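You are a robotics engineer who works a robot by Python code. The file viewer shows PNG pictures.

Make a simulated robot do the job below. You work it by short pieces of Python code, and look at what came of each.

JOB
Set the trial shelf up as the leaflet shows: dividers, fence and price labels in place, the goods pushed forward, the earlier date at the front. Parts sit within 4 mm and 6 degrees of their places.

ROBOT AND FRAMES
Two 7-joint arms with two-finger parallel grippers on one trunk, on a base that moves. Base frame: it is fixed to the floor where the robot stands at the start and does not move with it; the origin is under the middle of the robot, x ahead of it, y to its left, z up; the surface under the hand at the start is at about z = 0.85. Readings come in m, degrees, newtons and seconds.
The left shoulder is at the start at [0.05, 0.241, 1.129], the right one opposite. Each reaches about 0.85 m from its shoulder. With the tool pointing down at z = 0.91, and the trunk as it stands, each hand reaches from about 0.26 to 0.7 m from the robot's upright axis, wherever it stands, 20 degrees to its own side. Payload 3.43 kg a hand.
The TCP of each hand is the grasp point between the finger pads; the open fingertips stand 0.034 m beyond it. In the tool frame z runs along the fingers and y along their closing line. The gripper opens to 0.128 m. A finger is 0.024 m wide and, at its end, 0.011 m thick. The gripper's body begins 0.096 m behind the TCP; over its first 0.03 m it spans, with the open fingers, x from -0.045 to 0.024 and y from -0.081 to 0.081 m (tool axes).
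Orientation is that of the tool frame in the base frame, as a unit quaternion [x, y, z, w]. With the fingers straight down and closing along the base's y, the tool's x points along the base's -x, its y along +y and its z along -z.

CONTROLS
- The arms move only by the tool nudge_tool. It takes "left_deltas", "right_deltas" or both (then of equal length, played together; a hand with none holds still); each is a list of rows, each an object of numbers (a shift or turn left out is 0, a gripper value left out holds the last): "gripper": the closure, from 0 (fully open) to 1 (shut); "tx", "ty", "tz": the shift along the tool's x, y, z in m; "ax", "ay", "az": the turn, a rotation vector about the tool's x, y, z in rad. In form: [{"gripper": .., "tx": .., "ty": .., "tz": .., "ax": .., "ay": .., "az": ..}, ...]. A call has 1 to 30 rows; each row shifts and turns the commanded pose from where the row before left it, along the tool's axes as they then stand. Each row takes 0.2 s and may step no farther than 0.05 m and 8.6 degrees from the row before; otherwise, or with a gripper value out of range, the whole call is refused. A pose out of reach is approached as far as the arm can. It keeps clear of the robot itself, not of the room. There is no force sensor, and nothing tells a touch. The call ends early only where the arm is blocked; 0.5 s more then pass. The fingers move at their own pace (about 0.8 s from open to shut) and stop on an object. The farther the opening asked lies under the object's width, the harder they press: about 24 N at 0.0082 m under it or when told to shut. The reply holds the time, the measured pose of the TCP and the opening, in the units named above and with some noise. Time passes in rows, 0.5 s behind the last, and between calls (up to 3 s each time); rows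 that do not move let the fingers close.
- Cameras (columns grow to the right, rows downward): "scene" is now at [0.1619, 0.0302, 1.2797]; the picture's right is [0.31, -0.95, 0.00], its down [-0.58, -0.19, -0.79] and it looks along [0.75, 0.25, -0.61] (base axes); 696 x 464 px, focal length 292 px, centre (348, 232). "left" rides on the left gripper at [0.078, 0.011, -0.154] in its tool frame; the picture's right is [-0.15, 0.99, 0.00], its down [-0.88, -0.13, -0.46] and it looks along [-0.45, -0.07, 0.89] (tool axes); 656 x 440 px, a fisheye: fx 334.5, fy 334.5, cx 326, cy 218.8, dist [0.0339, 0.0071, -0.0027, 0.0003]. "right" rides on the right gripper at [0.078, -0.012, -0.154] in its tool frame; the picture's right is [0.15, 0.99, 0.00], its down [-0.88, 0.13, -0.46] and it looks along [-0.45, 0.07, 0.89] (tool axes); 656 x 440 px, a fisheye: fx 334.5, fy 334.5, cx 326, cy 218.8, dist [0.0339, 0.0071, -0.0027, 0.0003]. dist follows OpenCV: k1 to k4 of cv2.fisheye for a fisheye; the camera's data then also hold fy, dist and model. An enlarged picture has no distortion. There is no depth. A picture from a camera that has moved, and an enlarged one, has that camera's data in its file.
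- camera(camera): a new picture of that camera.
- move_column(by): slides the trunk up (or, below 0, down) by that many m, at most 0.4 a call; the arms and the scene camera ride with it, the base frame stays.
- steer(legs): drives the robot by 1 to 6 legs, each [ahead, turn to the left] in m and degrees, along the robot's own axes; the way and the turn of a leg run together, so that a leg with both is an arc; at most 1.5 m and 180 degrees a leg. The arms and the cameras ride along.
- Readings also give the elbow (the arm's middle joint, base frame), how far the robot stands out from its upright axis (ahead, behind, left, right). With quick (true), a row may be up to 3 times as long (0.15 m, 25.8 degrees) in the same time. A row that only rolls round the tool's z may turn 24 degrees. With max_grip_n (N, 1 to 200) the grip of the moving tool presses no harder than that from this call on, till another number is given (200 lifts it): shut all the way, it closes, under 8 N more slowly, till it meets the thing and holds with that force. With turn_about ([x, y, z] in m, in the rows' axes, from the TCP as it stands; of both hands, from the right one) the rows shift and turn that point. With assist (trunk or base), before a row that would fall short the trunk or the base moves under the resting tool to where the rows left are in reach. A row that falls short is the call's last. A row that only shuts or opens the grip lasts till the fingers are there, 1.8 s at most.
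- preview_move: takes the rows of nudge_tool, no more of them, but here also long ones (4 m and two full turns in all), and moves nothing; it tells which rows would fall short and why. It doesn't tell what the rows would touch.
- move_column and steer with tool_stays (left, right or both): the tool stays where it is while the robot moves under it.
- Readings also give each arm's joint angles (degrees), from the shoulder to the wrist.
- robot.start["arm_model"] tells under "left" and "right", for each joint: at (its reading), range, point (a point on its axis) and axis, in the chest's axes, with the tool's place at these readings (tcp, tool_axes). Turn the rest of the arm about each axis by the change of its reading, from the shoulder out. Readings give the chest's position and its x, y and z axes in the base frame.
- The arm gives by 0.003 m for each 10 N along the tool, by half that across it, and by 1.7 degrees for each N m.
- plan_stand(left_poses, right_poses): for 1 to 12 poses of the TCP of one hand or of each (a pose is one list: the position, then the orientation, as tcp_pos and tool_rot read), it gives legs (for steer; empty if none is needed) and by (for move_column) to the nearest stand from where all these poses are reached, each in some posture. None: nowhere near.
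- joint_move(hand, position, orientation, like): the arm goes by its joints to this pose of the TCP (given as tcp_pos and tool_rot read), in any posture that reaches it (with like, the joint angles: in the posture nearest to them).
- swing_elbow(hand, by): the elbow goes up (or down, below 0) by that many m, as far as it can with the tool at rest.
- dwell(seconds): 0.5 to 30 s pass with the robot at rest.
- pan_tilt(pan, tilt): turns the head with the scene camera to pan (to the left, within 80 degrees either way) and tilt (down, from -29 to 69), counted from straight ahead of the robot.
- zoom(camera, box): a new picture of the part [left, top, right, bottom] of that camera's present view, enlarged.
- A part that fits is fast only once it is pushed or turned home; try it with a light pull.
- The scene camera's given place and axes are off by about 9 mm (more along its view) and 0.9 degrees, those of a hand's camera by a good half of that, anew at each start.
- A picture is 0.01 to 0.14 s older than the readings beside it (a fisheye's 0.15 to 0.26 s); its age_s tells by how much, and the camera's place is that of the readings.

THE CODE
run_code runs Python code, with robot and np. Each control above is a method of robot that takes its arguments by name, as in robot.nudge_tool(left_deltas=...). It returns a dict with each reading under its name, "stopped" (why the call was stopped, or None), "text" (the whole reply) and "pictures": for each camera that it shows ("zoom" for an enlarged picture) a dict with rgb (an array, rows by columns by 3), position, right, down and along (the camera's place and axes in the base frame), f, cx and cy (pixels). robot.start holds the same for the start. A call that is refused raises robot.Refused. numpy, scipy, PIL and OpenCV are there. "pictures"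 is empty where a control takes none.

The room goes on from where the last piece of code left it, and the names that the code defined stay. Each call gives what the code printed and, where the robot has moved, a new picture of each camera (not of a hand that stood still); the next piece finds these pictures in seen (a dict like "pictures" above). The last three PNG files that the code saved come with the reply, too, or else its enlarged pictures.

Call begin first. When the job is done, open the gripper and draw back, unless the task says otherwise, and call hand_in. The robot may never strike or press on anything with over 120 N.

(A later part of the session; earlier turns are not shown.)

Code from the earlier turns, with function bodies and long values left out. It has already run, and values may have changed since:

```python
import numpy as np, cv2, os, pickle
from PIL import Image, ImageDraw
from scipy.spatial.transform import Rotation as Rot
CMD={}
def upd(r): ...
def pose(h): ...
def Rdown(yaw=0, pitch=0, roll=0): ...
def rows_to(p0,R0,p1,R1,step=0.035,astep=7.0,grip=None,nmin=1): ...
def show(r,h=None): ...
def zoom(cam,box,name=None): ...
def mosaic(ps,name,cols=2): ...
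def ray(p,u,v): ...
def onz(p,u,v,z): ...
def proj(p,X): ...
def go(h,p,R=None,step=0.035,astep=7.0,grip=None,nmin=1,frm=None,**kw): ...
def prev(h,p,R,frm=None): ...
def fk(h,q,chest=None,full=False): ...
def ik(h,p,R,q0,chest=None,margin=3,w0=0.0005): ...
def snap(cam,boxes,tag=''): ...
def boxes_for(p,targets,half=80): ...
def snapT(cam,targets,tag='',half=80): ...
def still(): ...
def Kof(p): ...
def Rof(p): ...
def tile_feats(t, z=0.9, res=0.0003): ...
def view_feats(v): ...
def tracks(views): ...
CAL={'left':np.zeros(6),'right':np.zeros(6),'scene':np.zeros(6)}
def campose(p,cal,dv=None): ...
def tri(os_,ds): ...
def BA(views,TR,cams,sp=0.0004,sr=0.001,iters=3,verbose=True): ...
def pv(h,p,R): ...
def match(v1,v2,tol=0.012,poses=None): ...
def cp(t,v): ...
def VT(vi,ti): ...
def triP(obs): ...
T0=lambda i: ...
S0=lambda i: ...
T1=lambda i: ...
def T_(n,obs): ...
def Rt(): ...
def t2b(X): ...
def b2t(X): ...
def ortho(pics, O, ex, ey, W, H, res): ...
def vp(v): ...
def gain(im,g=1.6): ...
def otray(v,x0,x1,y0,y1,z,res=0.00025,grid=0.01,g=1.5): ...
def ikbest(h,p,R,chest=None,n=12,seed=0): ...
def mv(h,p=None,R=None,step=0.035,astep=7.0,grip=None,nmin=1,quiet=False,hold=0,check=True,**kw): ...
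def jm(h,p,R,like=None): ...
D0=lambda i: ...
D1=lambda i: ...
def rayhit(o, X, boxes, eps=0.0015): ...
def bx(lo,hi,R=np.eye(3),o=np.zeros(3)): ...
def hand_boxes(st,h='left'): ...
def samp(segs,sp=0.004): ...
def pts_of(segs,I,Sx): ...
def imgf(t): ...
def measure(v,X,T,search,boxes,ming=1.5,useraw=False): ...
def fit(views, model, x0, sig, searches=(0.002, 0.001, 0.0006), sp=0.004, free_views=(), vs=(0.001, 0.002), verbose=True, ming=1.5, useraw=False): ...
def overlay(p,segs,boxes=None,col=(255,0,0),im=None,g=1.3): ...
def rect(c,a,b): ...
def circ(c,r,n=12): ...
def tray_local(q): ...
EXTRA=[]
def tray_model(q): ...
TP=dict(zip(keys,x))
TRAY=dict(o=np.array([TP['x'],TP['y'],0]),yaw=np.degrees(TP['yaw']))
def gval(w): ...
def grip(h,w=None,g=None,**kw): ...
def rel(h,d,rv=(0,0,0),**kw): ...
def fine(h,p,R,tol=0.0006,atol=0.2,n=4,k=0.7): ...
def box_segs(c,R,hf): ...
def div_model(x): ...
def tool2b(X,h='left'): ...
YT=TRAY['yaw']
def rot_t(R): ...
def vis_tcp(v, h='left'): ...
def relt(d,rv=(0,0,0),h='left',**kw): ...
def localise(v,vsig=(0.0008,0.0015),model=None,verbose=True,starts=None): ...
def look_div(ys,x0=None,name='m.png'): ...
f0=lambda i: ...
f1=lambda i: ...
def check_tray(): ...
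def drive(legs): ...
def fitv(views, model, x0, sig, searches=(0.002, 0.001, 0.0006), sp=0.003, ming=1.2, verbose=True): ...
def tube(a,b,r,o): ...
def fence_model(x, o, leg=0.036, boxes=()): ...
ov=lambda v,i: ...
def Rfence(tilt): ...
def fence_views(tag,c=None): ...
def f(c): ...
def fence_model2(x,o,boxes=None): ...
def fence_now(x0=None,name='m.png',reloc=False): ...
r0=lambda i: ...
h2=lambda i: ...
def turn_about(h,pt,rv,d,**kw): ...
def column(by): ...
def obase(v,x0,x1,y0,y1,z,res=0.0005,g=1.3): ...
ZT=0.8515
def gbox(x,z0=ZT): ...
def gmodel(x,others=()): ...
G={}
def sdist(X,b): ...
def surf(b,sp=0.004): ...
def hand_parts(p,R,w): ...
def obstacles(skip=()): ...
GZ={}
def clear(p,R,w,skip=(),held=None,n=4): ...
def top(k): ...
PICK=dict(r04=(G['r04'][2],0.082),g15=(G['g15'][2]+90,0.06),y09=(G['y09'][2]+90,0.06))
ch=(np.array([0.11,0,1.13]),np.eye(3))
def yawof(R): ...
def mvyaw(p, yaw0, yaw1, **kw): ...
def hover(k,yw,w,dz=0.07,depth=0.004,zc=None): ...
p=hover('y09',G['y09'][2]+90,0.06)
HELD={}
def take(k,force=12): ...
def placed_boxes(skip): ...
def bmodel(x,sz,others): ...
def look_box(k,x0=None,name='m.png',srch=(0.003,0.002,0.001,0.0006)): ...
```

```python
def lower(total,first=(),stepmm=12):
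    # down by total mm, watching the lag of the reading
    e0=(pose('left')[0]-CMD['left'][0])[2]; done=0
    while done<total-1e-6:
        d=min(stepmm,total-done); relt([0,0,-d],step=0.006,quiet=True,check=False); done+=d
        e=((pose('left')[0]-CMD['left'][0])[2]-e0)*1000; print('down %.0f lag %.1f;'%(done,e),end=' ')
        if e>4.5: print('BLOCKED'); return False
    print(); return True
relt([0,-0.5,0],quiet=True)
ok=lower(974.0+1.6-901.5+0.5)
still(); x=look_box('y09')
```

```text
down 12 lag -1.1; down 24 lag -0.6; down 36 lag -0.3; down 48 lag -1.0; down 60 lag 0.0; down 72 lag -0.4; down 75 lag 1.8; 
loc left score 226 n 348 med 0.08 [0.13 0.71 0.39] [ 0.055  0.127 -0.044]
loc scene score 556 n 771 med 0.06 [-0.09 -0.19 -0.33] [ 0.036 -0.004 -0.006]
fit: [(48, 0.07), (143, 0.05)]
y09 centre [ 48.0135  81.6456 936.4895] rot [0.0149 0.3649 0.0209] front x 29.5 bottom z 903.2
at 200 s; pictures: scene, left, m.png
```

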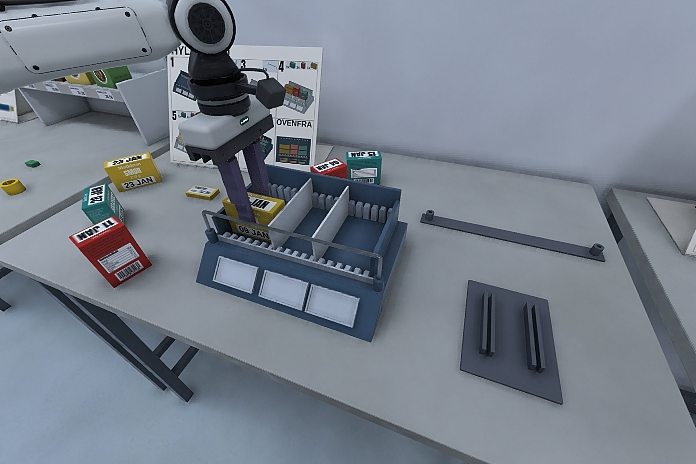

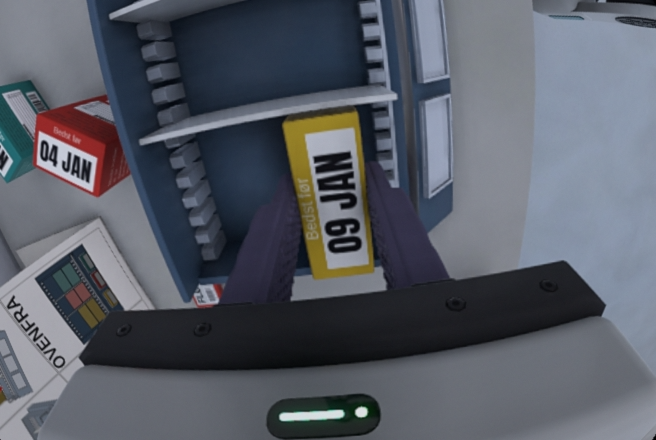

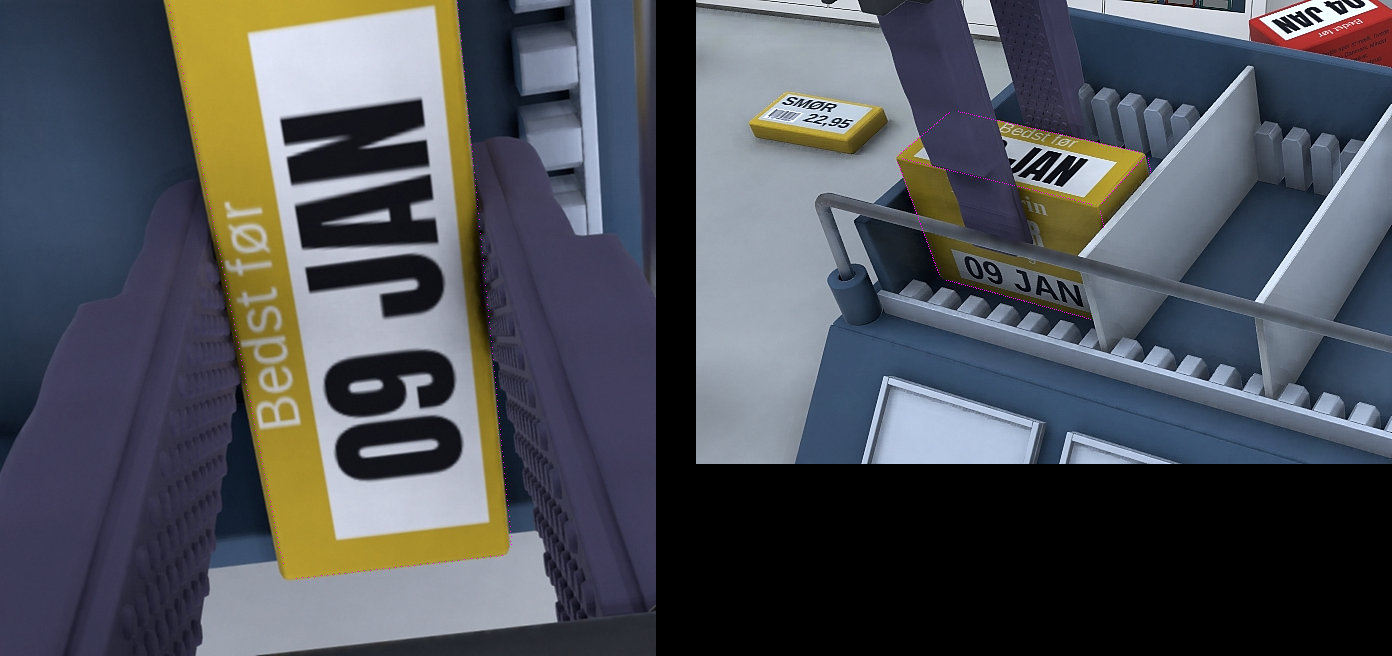

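```python
ZT=0.850; ZF=0.9015
SZ=dict(y=(.0375,.0967,.068),g=(.039,.0815,.072),r=(.0415,.0654,.0985),L=(.035,.0695,.0118))
for k in G: G[k][3:]=SZ[k[0]]
def gbox(x,z0=0.850):
    R=Rot.from_euler('z',x[2],degrees=True).as_matrix(); return np.array([x[0],x[1],z0+x[5]/2]),R,np.array(x[3:6])/2
def setG(k,x):
    G[k][:2]=x[:2]; G[k][2]=np.degrees(x[5]); GZ[k]=ZF
def x6(k): return np.r_[gbox(G[k],GZ.get(k,ZT))[0],0,0,np.radians(G[k][2])]
setG('y09',x)
relt([0,0,1.5],quiet=True)
grip('left',0.046)
relt([0,0,50],step=0.012)
grip('left',g=0.0)
def push_pose(k,gap=0.006,ztip=0.9075):
    ct=b2t(np.r_[G[k][:2],0]); back=ct[0]+G[k][3]/2+0.0005
    return t2b([back+gap-0.064,ct[1],ztip+0.034])
pp=push_pose('y09'); print(clear(pp,CMD['left'][1],0.128,n=6))
mv('left',np.r_[pp[:2],CMD['left'][0][2]])
mv('left',pp,step=0.012,hold=2); still()
x=look_box('y09',x6('y09')); setG('y09',x)
```

```text
width 0.0458 None
left at [0.454  0.3542 1.0222] err mm [0.4 0.8 0.3] deg [ 0.01 -0.16 -0.16] w 0.0458 q [122.2, 60.4, -108.5, 95.1, 106.3, -98.3, 126.9]
width 0.1281 None
[(6.0, 'tip-1', 'plat'), (6.5, 'fing-1', 'y09'), (6.5, 'tip-1', 'y09'), (35.6, 'fing-1', 'd1'), (37.6, 'tip-1', 'd1'), (38.1, 'fing-1', 'wallL')]
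left at [0.4141 0.351  1.023 ] err mm [-0.3  0.6  1.1] deg [ 0.01 -0.16 -0.16] w 0.1281 q [124.1, 66.2, -107.2, 104.7, 106.4, -100.1, 131.5]
left at [0.4132 0.3517 0.9429] err mm [-1.2  1.3  1.4] deg [-0.   -0.   -0.16] w 0.1281 q [116.6, 69.1, -112.0, 109.6, 99.7, -89.7, 132.2]
loc left score 258 n 349 med 0.06 [-1.78 -0.46 -0.97] [0.136 0.033 0.068]
loc scene score 525 n 730 med 0.06 [-0.09 -0.3  -0.27] [ 0.04   0.003 -0.   ]
fit: [(129, 0.1), (195, 0.08)]
y09 centre [ 48.7481  82.2721 935.1962] rot [ 0.2552 -0.7564  0.2445] front x 30.0 bottom z 901.2
at 207 s; pictures: scene, left, m.png
```

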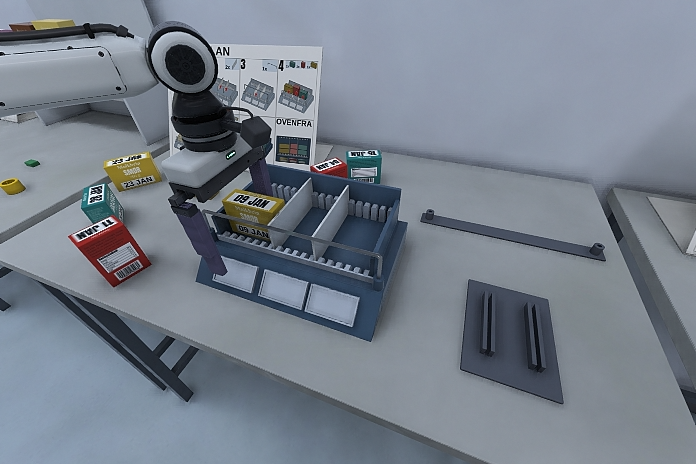

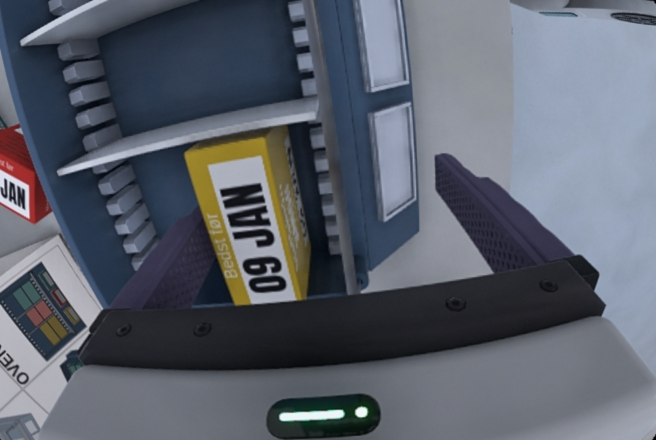

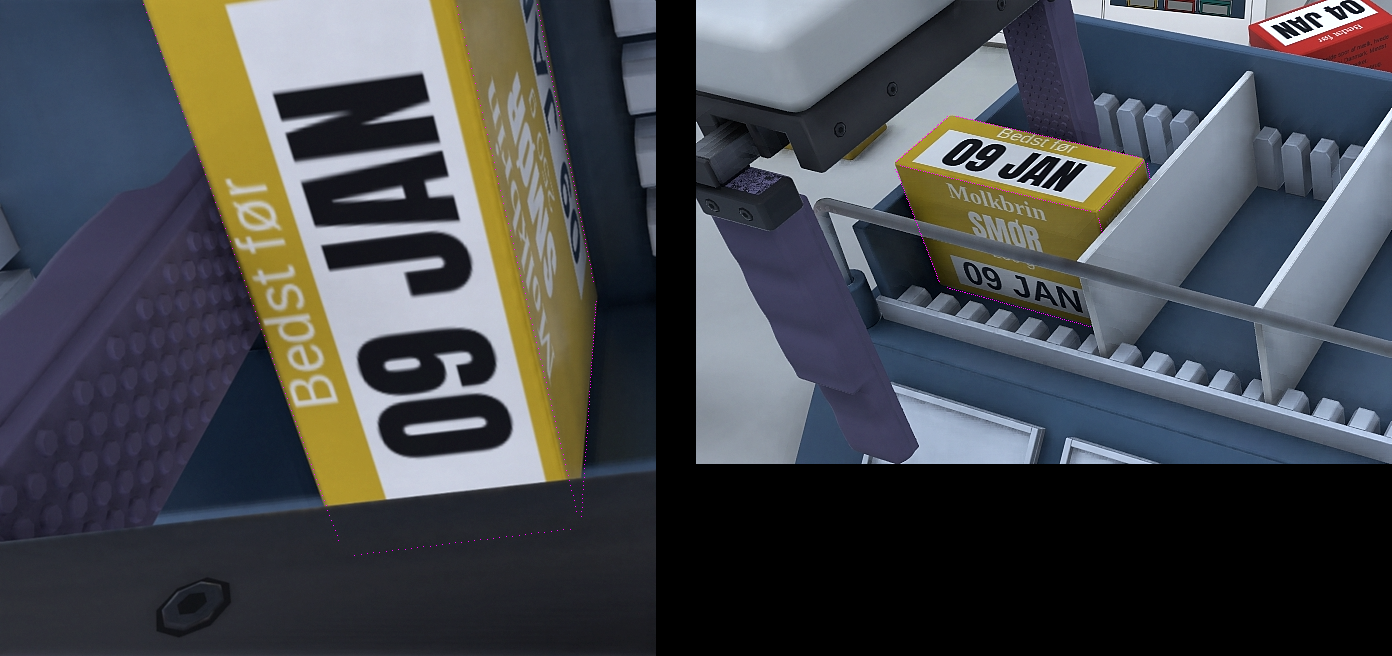

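```python
def push_to(k,front):
    ct=b2t(CMD['left'][0]); goal=front+G[k][3]+0.0008-0.064-0.0008
    d=(goal-ct[0])*1000
    relt([d+4,0,0],step=0.003); relt([-4,0,0],step=0.001,hold=1)
    relt([5,0,0],step=0.003,hold=2,quiet=True); still()
    x0=x6(k); c=b2t(x0[:3]); c[0]=front+G[k][3]/2+0.0004; x0[:3]=t2b(c); x0[5]=np.radians(YT)
    x=look_box(k,x0); setG(k,x); return x
x=push_to('y09',0.016)
```

```text
left at [0.3974 0.3492 0.9442] err mm [-1.3 -0.2  2.7] deg [ 0.01 -0.16 -0.16] w 0.1281 q [117.1, 71.3, -111.5, 113.1, 99.4, -90.5, 133.7]
left at [0.3942 0.3495 0.9435] err mm [-0.5  0.4  2. ] deg [ 0.01 -0.16 -0.16] w 0.1281 q [117.2, 71.9, -111.4, 113.8, 99.3, -90.7, 134.0]
loc left score 260 n 336 med 0.05 [-0.34  0.48  0.16] [ 0.042 -0.011 -0.076]
loc scene score 511 n 730 med 0.06 [-0.03 -0.33 -0.28] [0.045 0.009 0.003]
fit: [(129, 0.09), (195, 0.13)]
y09 centre [ 34.1292  80.9265 935.7862] rot [-0.0856  0.7052 -0.0347] front x 15.4 bottom z 901.8
at 211 s; pictures: scene, left, m.png
```

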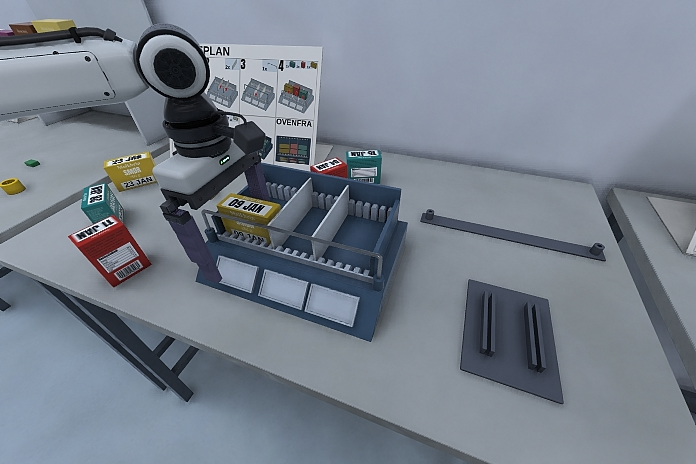

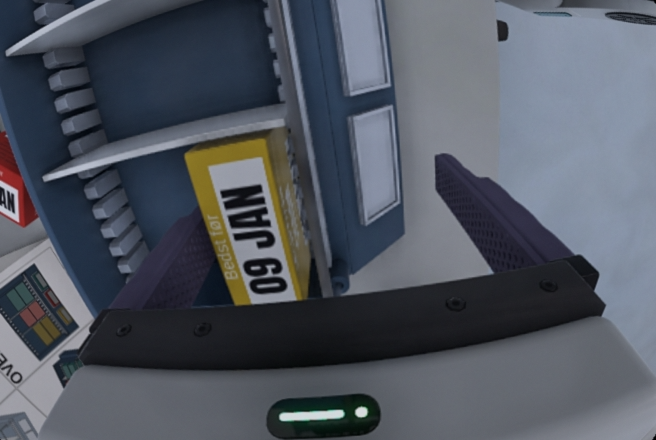

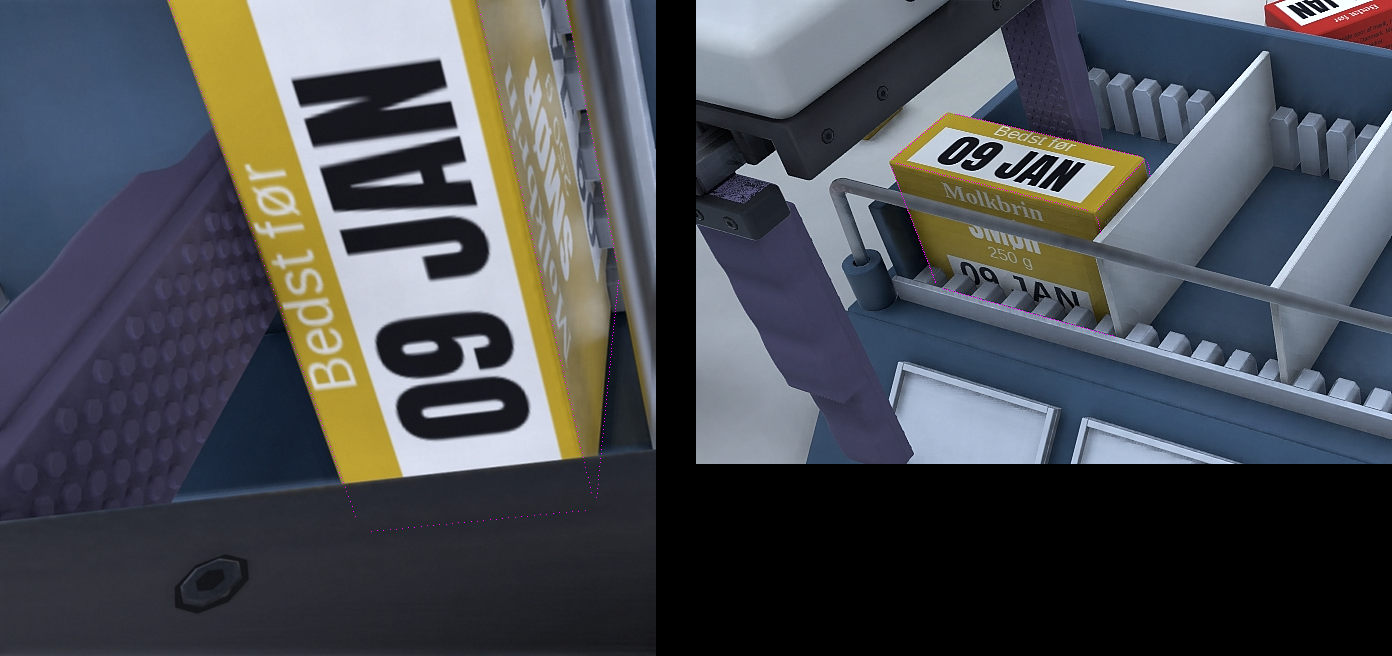

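```python
relt([3,0,0],quiet=True)
relt([0,0,120],step=0.02)
mvyaw([0.45,0.30,1.08],YT+90,-30)
drive([[0.11,0]])
mvyaw([0.62,0.30,1.07],-30,G['r04'][2])
p=hover('r04',G['r04'][2],0.082,zc=1.03)
mv('left',p+[0,0,0.005],step=0.012,hold=1)
```

```text
left at [0.4007 0.3506 1.0615] err mm [-2.  1.  0.] deg [ 0.01 -0.16 -0.16] w 0.1281 q [127.1, 66.1, -103.9, 104.2, 109.5, -105.7, 132.5]
left at [0.427  0.3254 1.0706] err mm [ 0.6  0.6 -0.2] deg [-0.2   0.3  -0.03] w 0.1281 q [123.5, 59.3, -100.6, 98.5, 109.9, -105.7, 72.1]
left at [0.4515 0.3018 1.0807] err mm [1.5 1.8 0.7] deg [ 0.2   0.3  -0.49] w 0.1281 q [117.9, 53.1, -93.7, 92.9, 108.2, -107.7, 11.7]
None time_s: 219.2 [0.1142, 0.0029, -0.1] [0.1103, 0.0, 1.127]
left at [0.6193 0.3001 1.0699] err mm [-0.7  0.1 -0.1] deg [ 0.04  0.16 -0.45] w 0.1281 q [110.6, 45.9, -88.7, 79.2, 101.5, -108.4, -85.4]
left at [0.6335 0.3089 1.0295] err mm [-0.9  0.7 -0.5] deg [ 0.09  0.31 -0.45] w 0.1073 q [106.1, 46.6, -89.4, 78.6, 98.8, -104.6, -87.5]
fit: [(72, 0.11)]
seen offset [0.4624 1.2113 0.3124]
left at [0.6339 0.3079 0.9572] err mm [-0.5 -0.3 -0.3] deg [ 0.13  0.47 -0.3 ] w 0.0821 q [99.2, 49.0, -92.1, 83.4, 95.6, -96.0, -86.1]
at 227 s; pictures: scene, right, left, m.png
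```

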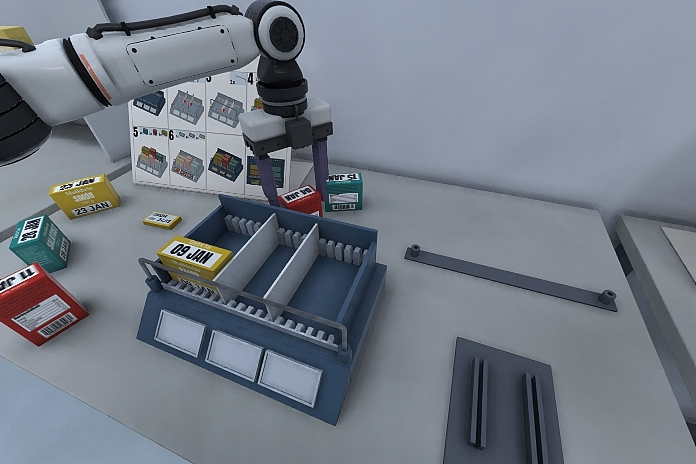

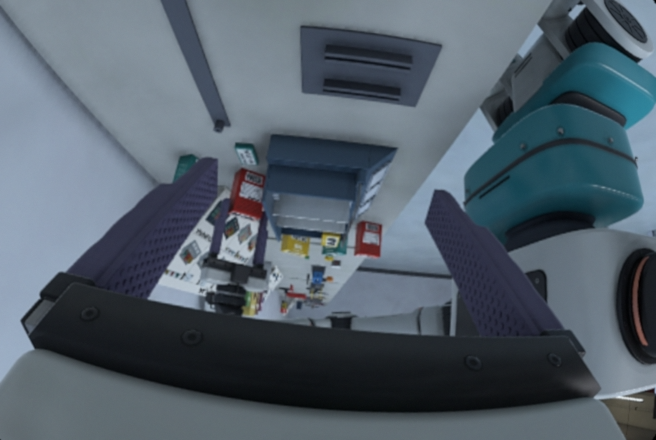

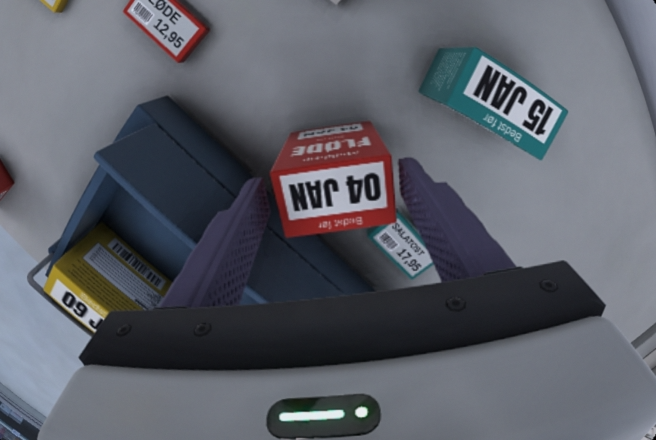

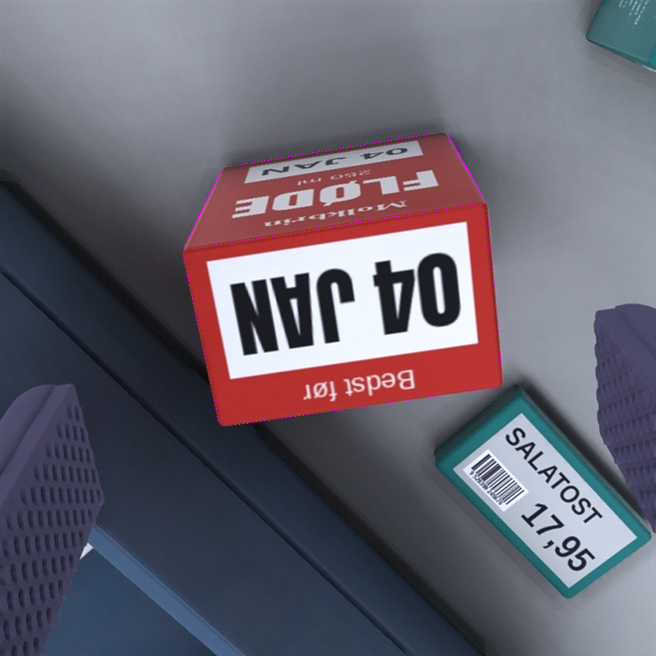

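```python
take('r04')
mv('left',CMD['left'][0]+[0,0,0.02],step=0.007)
mv('left',CMD['left'][0]+[0,0,0.05],step=0.02)
r=upd(robot.swing_elbow(hand='left',by=0.04)); show(r,'left')
mv('left',np.r_[CMD['left'][0][:2],1.095],step=0.025)
mvyaw(t2b([0.10,-0.0075,1.095]),G['r04'][2],YT,step=0.025)
mv('left',t2b([0.041,-0.0075,1.088]),hold=3); still()
x=look_box('r04')
```

```text
width 0.0662 None
left at [0.6342 0.3098 0.977 ] err mm [-0.2  1.6 -0.5] deg [ 0.13  0.47 -0.35] w 0.0659 q [100.9, 48.7, -90.9, 82.6, 96.4, -98.5, -86.4]
left at [0.6331 0.3084 1.0275] err mm [-1.3  0.2  0. ] deg [ 0.14  0.21 -0.2 ] w 0.0659 q [106.1, 46.8, -90.2, 79.2, 98.9, -103.7, -87.2]
left pos [0.6329, 0.3093, 1.026] rot [0.87, 0.494, -0.002, -0.002] w 0.0659 q [117.9, 45.4, -109.0, 79.2, 108.6, -95.5, -89.3]
left at [0.6342 0.3085 1.0954] err mm [-0.2  0.3  0.4] deg [ 0.09  0.31 -0.45] w 0.0659 q [122.7, 41.5, -106.3, 71.3, 111.0, -103.7, -91.9]
left at [0.572  0.2895 1.0944] err mm [-0.5  1.8 -0.6] deg [-0.13  0.47 -0.25] w 0.0659 q [131.5, 48.2, -112.2, 89.3, 117.1, -100.5, -20.4]
left at [0.5096 0.2707 1.0957] err mm [-1.1  3.5  0.7] deg [-0.25  0.57 -0.21] w 0.0659 q [143.5, 51.6, -120.3, 104.3, 123.8, -96.6, 49.5]
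left at [0.4532 0.2662 1.0888] err mm [1.4 2.8 0.8] deg [-0.01  0.23 -0.44] w 0.0659 q [149.3, 58.0, -120.1, 117.2, 125.8, -97.3, 56.8]
loc left score 532 n 702 med 0.05 [ 0.89 -0.22  0.04] [0.041 0.118 0.001]
loc scene score 538 n 702 med 0.04 [ 0.2  -0.01 -0.03] [ 0.019  0.033 -0.01 ]
fit: [(77, 0.08), (144, 0.14)]
r04 centre [  42.5881   -7.7572 1028.8635] rot [ 0.0813 -0.0457 -0.9438] front x 21.8 bottom z 979.6
at 238 s; pictures: scene, left, m.png
```

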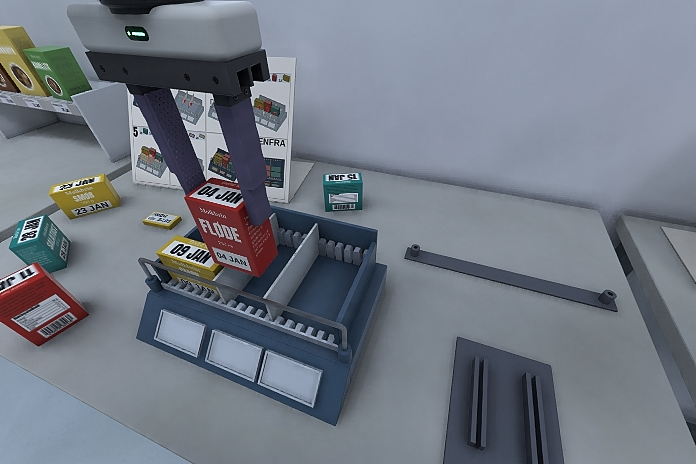

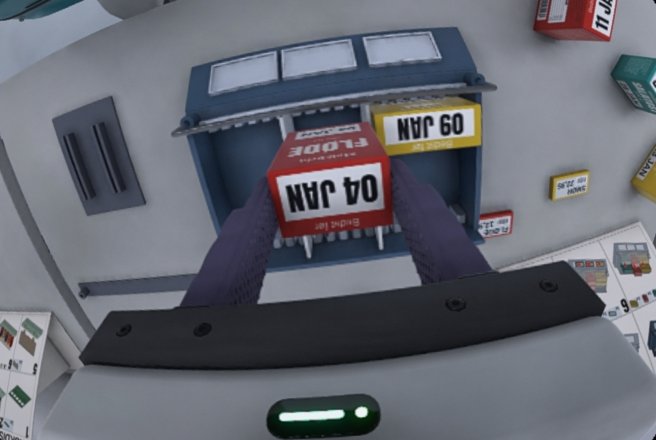

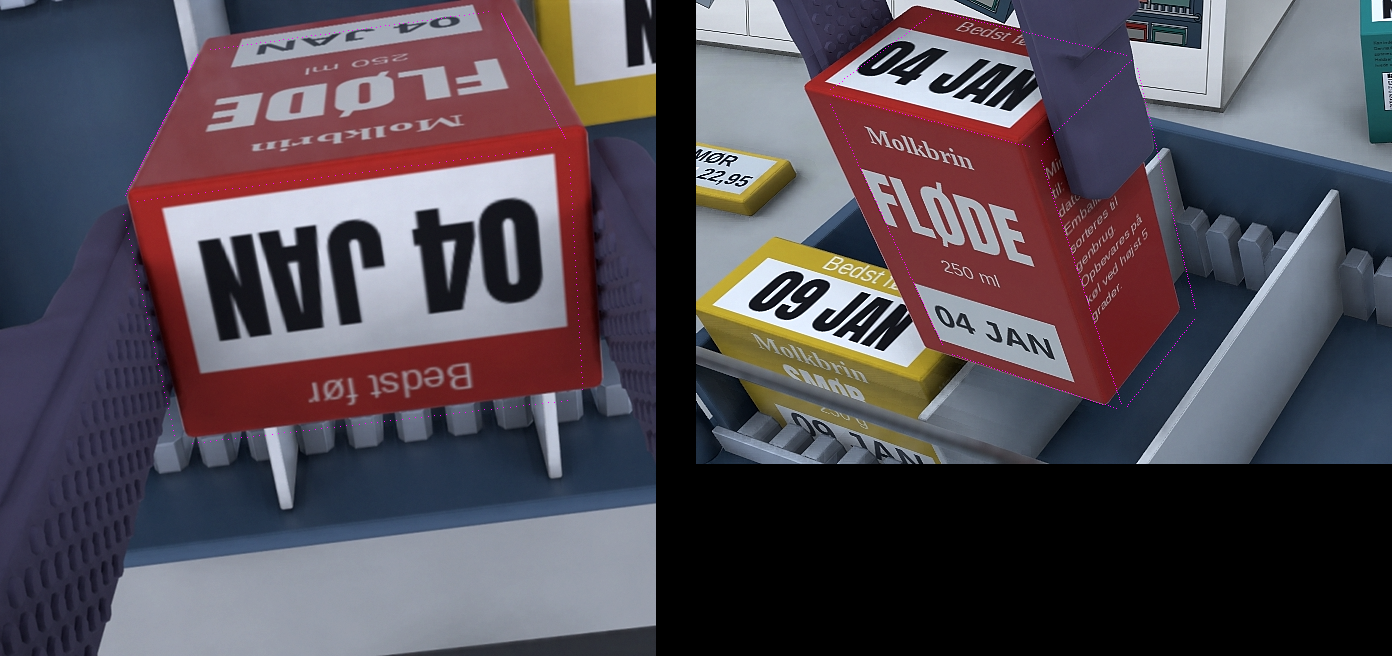

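```python
def score(views,segs,boxes,sp=0.002):
    I,Sx=samp(segs,sp);X,T=pts_of(segs,I,Sx);sc=0
    for v in views:
        idx,nn=measure(v,X,T,0.0008,boxes); o,R=campose(v['raw'],CAL[v['cam']],v.get('dv'))
        if len(idx): sc+=np.exp(-(((X[idx]-o)*(nn@R.T)).sum(1)/0.0004)**2).sum()
    return sc
LB={}
def look_box(k,x0=None,name='m.png',srch=(0.003,0.002,0.001,0.0006),upright=False):
    sz=G[k][3:]; held=x0 is None
    if held:
        p,R=pose('left'); x0=np.r_[p+R.apply(HELD['c']),(R*HELD['R']).as_euler('xyz')]
    c=x0[:3]; ct=b2t(c); tp=c+[0,0,sz[2]/2]
    v=snapT('left',[tp,t2b([-0.03,ct[1],0.89]),t2b([0.15,ct[1],0.93]),t2b([0.0,ct[1]-0.08,0.91]),t2b([0.0,ct[1]+0.08,0.91])],'b',half=85)
    vs=snapT('scene',[c,t2b([-0.02,-0.09,0.9]),t2b([-0.02,0.09,0.9])],'bs',half=58)
    oth=placed_boxes(k); n=len(EXTRA); EXTRA.extend(oth+[bmodel(x0,sz,[])[1][0]])
    localise(v);localise(vs,starts=[(0,0,0),(1,0,0),(-1,0,0)]); del EXTRA[n:]
    ob=tray_model(TP)[1]+oth; best=None
    sg=[.003]*2+([.0003,.001,.001] if upright else [.002,.006,.006])+[.015]
    for d in[(0,0),(2,0),(-2,0),(0,2),(0,-2)]:
        x=fit([v,vs],lambda x:bmodel(x,sz,ob),x0+np.r_[d,0,0,0,0]/1000,sg,searches=srch,sp=0.002,verbose=False)
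        sc=score([v,vs],*bmodel(x,sz,ob))
        if best is None or sc>best[0]: best=(sc,x)
    x=best[1]
    Rb=Rot.from_euler('xyz',x[3:6]); ct=b2t(x[:3])
    print(k,'score %.0f'%best[0],'centre',ct*1000,'rot',rot_t(Rb),'front x %.1f bottom z %.1f'%((ct[0]-sz[0]/2)*1000,(ct[2]-sz[2]/2)*1000))
    print('   tcp vis - cmd (mm)',(vis_tcp(v)[0]-CMD['left'][0])*1000)
    s,b=bmodel(x,sz,ob); LB.update(v=v,vs=vs)
    mosaic([overlay(cp(w['tiles'][0],w),s,b,col=(255,0,255)) for w in(v,vs) if w['tiles']],name)
    return x
x=look_box('r04')
```

```text
loc left score 535 n 685 med 0.04 [ 1.   -0.22 -0.06] [0.038 0.131 0.011]
loc scene score 539 n 701 med 0.04 [ 0.18 -0.01 -0.05] [ 0.019  0.029 -0.009]
r04 score 271 centre [  39.0821   -4.9798 1032.55  ] rot [ 0.4568 -0.0728 -0.7665] front x 18.3 bottom z 983.3
   tcp vis - cmd (mm) [2.3382 2.6667 0.5611]
at 238 s; pictures: m.png
```

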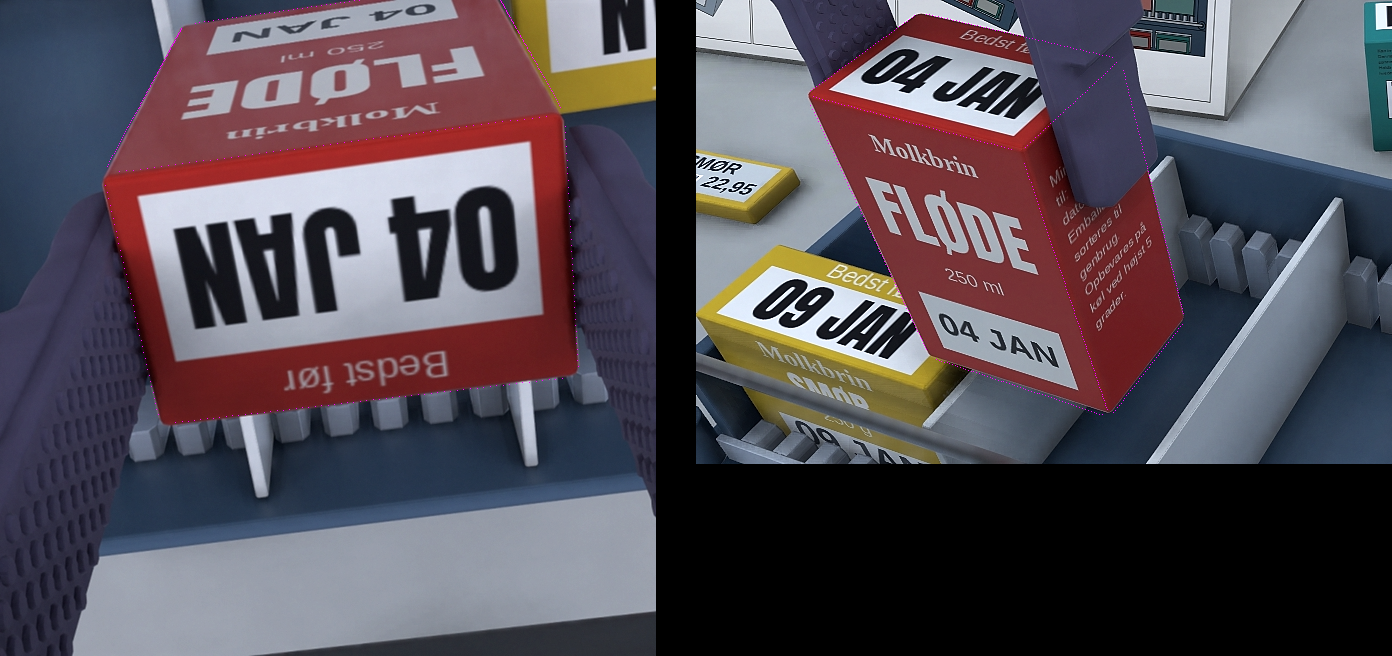

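```python
def resync(v=None):
    pt,Rv=vis_tcp(v or LB['v']); p,R=pose('left')
    CMD['left']=(pt*0.6+p*0.4,Rot.from_rotvec(0.5*(Rv*R.inv()).as_rotvec())*R)
resync()
mv('left',CMD['left'][0]+Rt().apply([0.0005,-0.0027,0]),Rdown(YT+0.2),check=False)
ok=lower(76)
still(); x=look_box('r04')
```

```text
left at [0.4517 0.2638 1.0889] err mm [-2.8  0.3  0.2] deg [-0.01  0.23 -0.18] w 0.0659 q [149.1, 57.5, -120.0, 117.2, 125.9, -96.9, 57.5]
down 12 lag 1.2; down 24 lag -0.3; down 36 lag 0.3; down 48 lag -0.6; down 60 lag 0.7; down 72 lag -0.9; down 76 lag -0.7; 
loc left score 494 n 580 med 0.04 [ 0.33  0.48 -0.18] [-0.028  0.035 -0.025]
loc scene score 536 n 696 med 0.04 [ 0.31  0.01 -0.06] [ 0.015  0.05  -0.011]
r04 score 253 centre [ 39.1481  -8.1695 955.204 ] rot [0.3435 0.0826 0.1912] front x 18.4 bottom z 906.0
   tcp vis - cmd (mm) [-2.6179  0.2956 -0.3831]
at 245 s; pictures: scene, left, m.png
```

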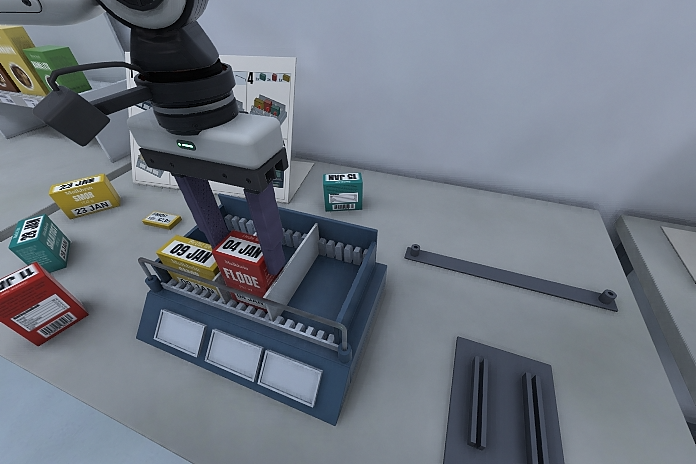

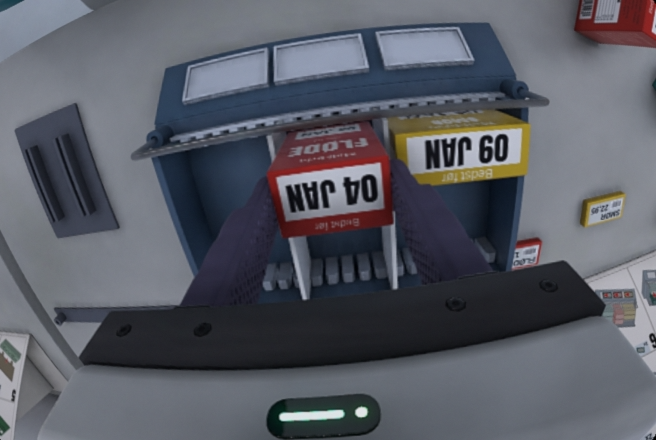

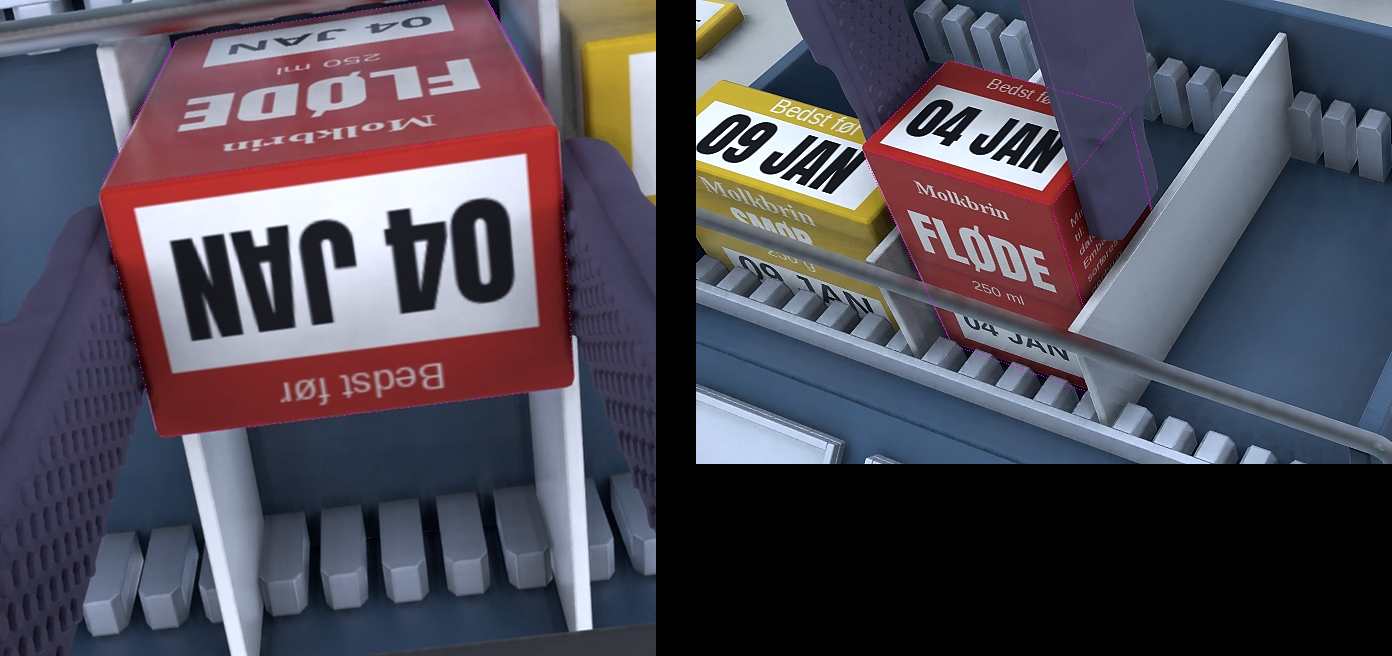

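```python
relt([-2.0,0.4,-2],step=0.002,quiet=True)
lower(3.5,stepmm=1.75)
grip('left',0.080)
relt([0,0,55],step=0.015,hold=2); still()
G['r04'][:3]=np.r_[t2b([0.0372,-0.0077,0])[:2],YT]; GZ['r04']=ZF
x=look_box('r04',x6('r04'),upright=True); setG('r04',x)
```

```text
down 2 lag 1.4; down 4 lag 1.8; 
width 0.0795 None
left at [0.4495 0.2644 1.0634] err mm [-3.   0.7  1.2] deg [-0.11 -0.   -0.06] w 0.0795 q [146.1, 59.9, -119.8, 121.0, 122.5, -94.6, 59.2]
loc left score 529 n 674 med 0.04 [ 0.04 -0.72  1.25] [0.03  0.052 0.028]
loc scene score 514 n 681 med 0.05 [ 0.26 -0.02 -0.06] [ 0.019  0.047 -0.009]
r04 score 256 centre [ 37.1526  -7.6841 949.8448] rot [-0.0147 -0.0646 -0.0218] front x 16.4 bottom z 900.6
   tcp vis - cmd (mm) [-3.1301 -0.0489  2.2267]
at 249 s; pictures: scene, left, m.png
```

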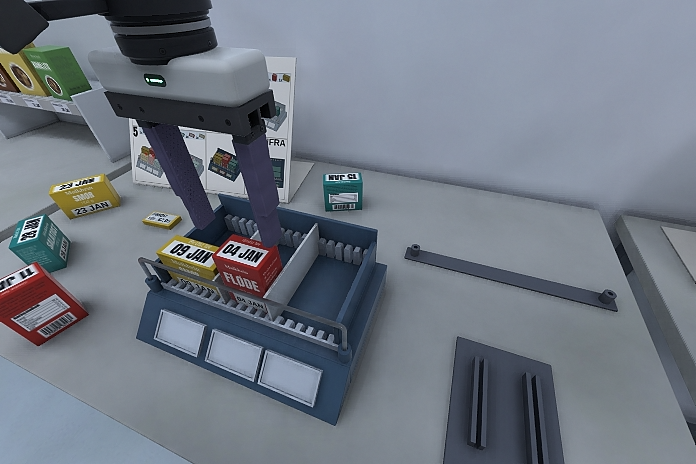

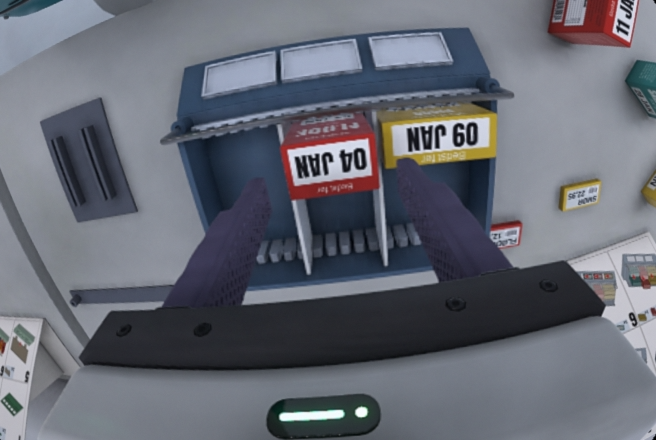

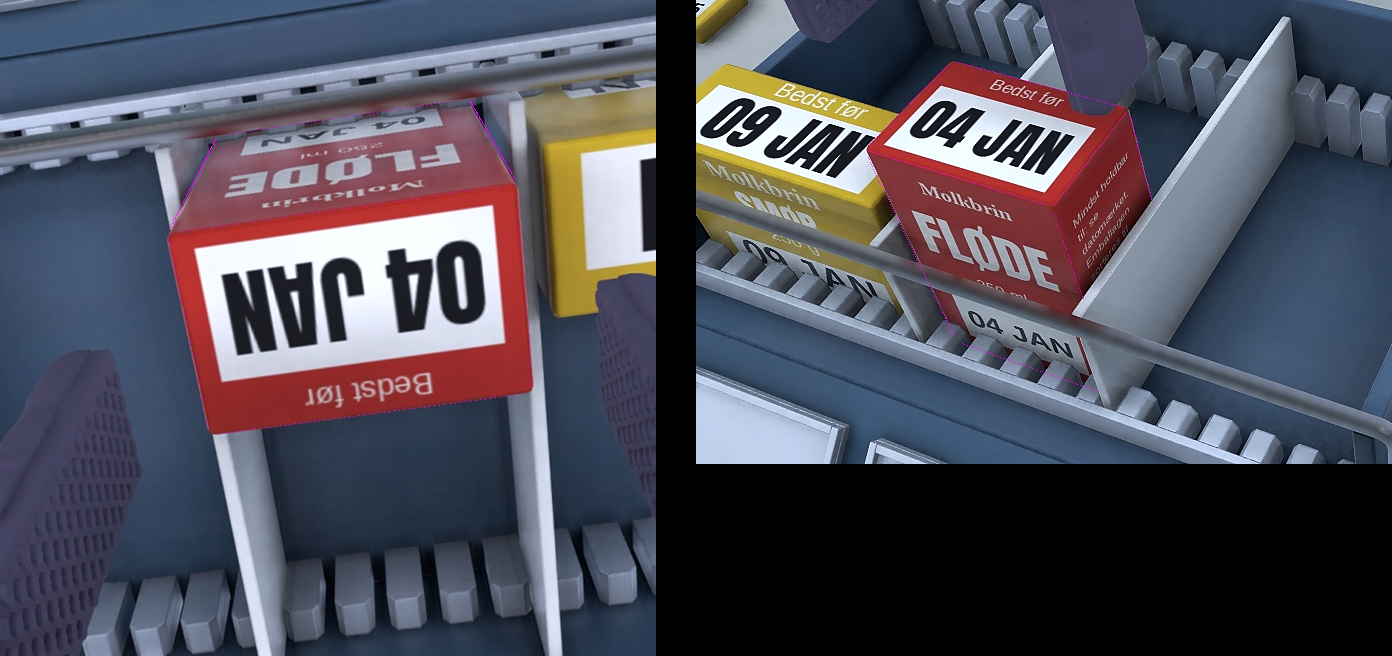

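```python
CMD['left']=(CMD['left'][0]+[-0.0025,0.0002,0.001],CMD['left'][1])
def hover(k,yw,w,dz=0.07,depth=0.004,zc=None):
    p=top(k)+[0,0,depth]
    mv('left',np.r_[p[:2],zc or p[2]+dz],Rdown(yw),grip=gval(w))
    grip('left',w); still()
    v=snapT('left',[top(k)],'hv',half=90)
    if v['tiles']:
        x=fit([v],lambda x:gmodel(np.r_[x,G[k][3:]]),G[k][:3],[.002,.002,2],searches=(0.003,0.002,0.001,0.0007))
        print('seen offset',(x-G[k][:3])*[1000,1000,1])
        s,b=gmodel(np.r_[x,G[k][3:]]); Image.fromarray(overlay(cp(v['tiles'][0],v),s,b,col=(255,0,255))).save('m.png')
    return p
yw=G['g15'][2]+90
mv('left',[0.55,0.25,1.07],Rdown(-20),grip=gval(0.062))
mv('left',[0.69,0.26,1.04],Rdown(yw))
for z in (0.985,0.926): print(clear(np.r_[G['g15'][:2],z],Rdown(yw),0.062,skip=['g15']))
p=hover('g15',yw,0.062,zc=0.985)
mv('left',p,step=0.015,hold=1)
```

```text
left at [0.5498 0.2505 1.0697] err mm [-0.2  0.5 -0.3] deg [ 0.04  0.23 -0.39] w 0.062 q [133.6, 47.0, -115.9, 99.1, 119.2, -93.6, 26.2]
left at [0.6898 0.2574 1.0374] err mm [-0.2 -2.6 -2.6] deg [ 0.04 -0.16 -0.13] w 0.062 q [116.4, 29.7, -112.3, 60.2, 113.7, -94.2, -34.7]
[(25.9, 'cam', 'leaflet'), (55.9, 'wrist', 'leaflet'), (72.1, 'body', 'leaflet'), (94.5, 'fing+1', 'leaflet')]
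[(14.1, 'cam', 'leaflet'), (42.0, 'tip+1', 'table'), (42.0, 'tip-1', 'table'), (54.7, 'wrist', 'leaflet')]
left at [0.7535 0.2763 0.9803] err mm [-0.9 -3.3 -4.7] deg [-0.04  0.16  0.03] w 0.062 q [103.9, 17.0, -111.0, 29.2, 111.1, -93.6, -51.1]
width 0.062 None
fit: [(65, 0.1)]
seen offset [-0.3473  0.5616 -0.0665]
left at [0.7537 0.2778 0.9244] err mm [-0.7 -1.8 -1.6] deg [ 0.04 -0.16  0.03] w 0.062 q [100.2, 19.7, -113.7, 35.3, 111.9, -86.4, -48.5]
at 255 s; pictures: scene, left, m.png
```

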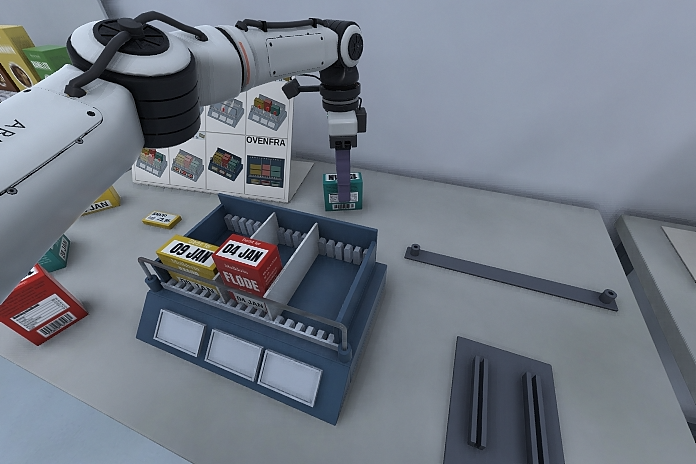

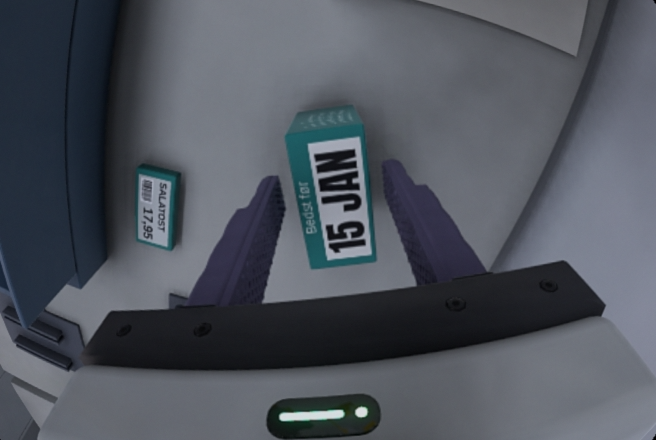

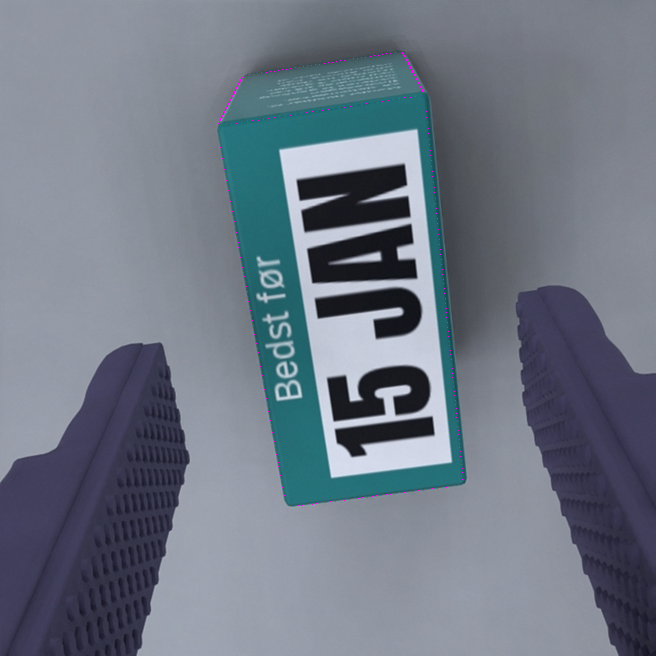

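```python
def take(k,force=12):
    grip('left',g=1.0,max_grip_n=force)
    p,R=pose('left'); c,Rb,hf=gbox(G[k],GZ.get(k,ZT))
    cc=R.inv().apply(c-p); cc[1]=0
    HELD.update(k=k,c=cc,R=R.inv()*Rot.from_matrix(Rb)); print('in hand',cc*1000)
take('g15')
mv('left',CMD['left'][0]+[-0.002,0,0.02],step=0.007)
mv('left',[0.72,0.26,1.0],step=0.02)
mv('left',[0.66,0.22,1.09],step=0.025)
mvyaw(t2b([0.08,-0.0902,1.09]),yw,YT+90,step=0.025)
mv('left',t2b([0.0497,-0.0902,1.085]),hold=3); still()
x=look_box('g15')
```

```text
width 0.0399 None
in hand [ 1.566  0.    38.504]
left at [0.7521 0.2773 0.9448] err mm [-0.3 -2.3 -1.2] deg [ 0.1  -0.06  0.03] w 0.0399 q [102.1, 20.1, -112.9, 36.1, 111.5, -88.4, -48.0]
left at [0.7189 0.2598 0.9972] err mm [-1.1 -0.2 -2.8] deg [ 0.04 -0.16  0.03] w 0.0399 q [110.5, 25.5, -112.9, 51.4, 112.7, -91.1, -39.0]
left at [0.6593 0.219  1.0897] err mm [-0.7 -1.  -0.3] deg [ 0.1  -0.06  0.03] w 0.0399 q [121.6, 28.3, -109.0, 65.0, 116.1, -99.0, -27.3]
left at [0.578  0.2003 1.088 ] err mm [ 0.  -1.4 -2. ] deg [-0.16  0.32 -0.14] w 0.0399 q [135.8, 34.4, -120.1, 89.1, 126.5, -90.6, 60.9]
left at [0.4961 0.1821 1.089 ] err mm [ 0.1 -1.3 -1. ] deg [ 0.01 -0.16  0.16] w 0.0399 q [145.8, 38.7, -121.9, 107.9, 131.1, -86.4, 149.4]
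left at [0.467  0.1798 1.0825] err mm [ 1.3 -1.7 -2.5] deg [ 0.01 -0.16 -0.08] w 0.0399 q [148.0, 41.3, -121.0, 114.3, 131.8, -85.7, 153.2]
loc left score 228 n 382 med 0.09 [-1.09  0.17 -1.58] [0.147 0.053 0.038]
loc scene score 547 n 750 med 0.05 [ 0.29 -0.02 -0.02] [ 0.015  0.047 -0.008]
g15 score 217 centre [  50.167   -92.2072 1046.7254] rot [ 0.5175 -0.6889  0.3877] front x 30.7 bottom z 1010.7
   tcp vis - cmd (mm) [ 0.3778 -1.0631 -4.0853]
at 267 s; pictures: scene, left, m.png
```

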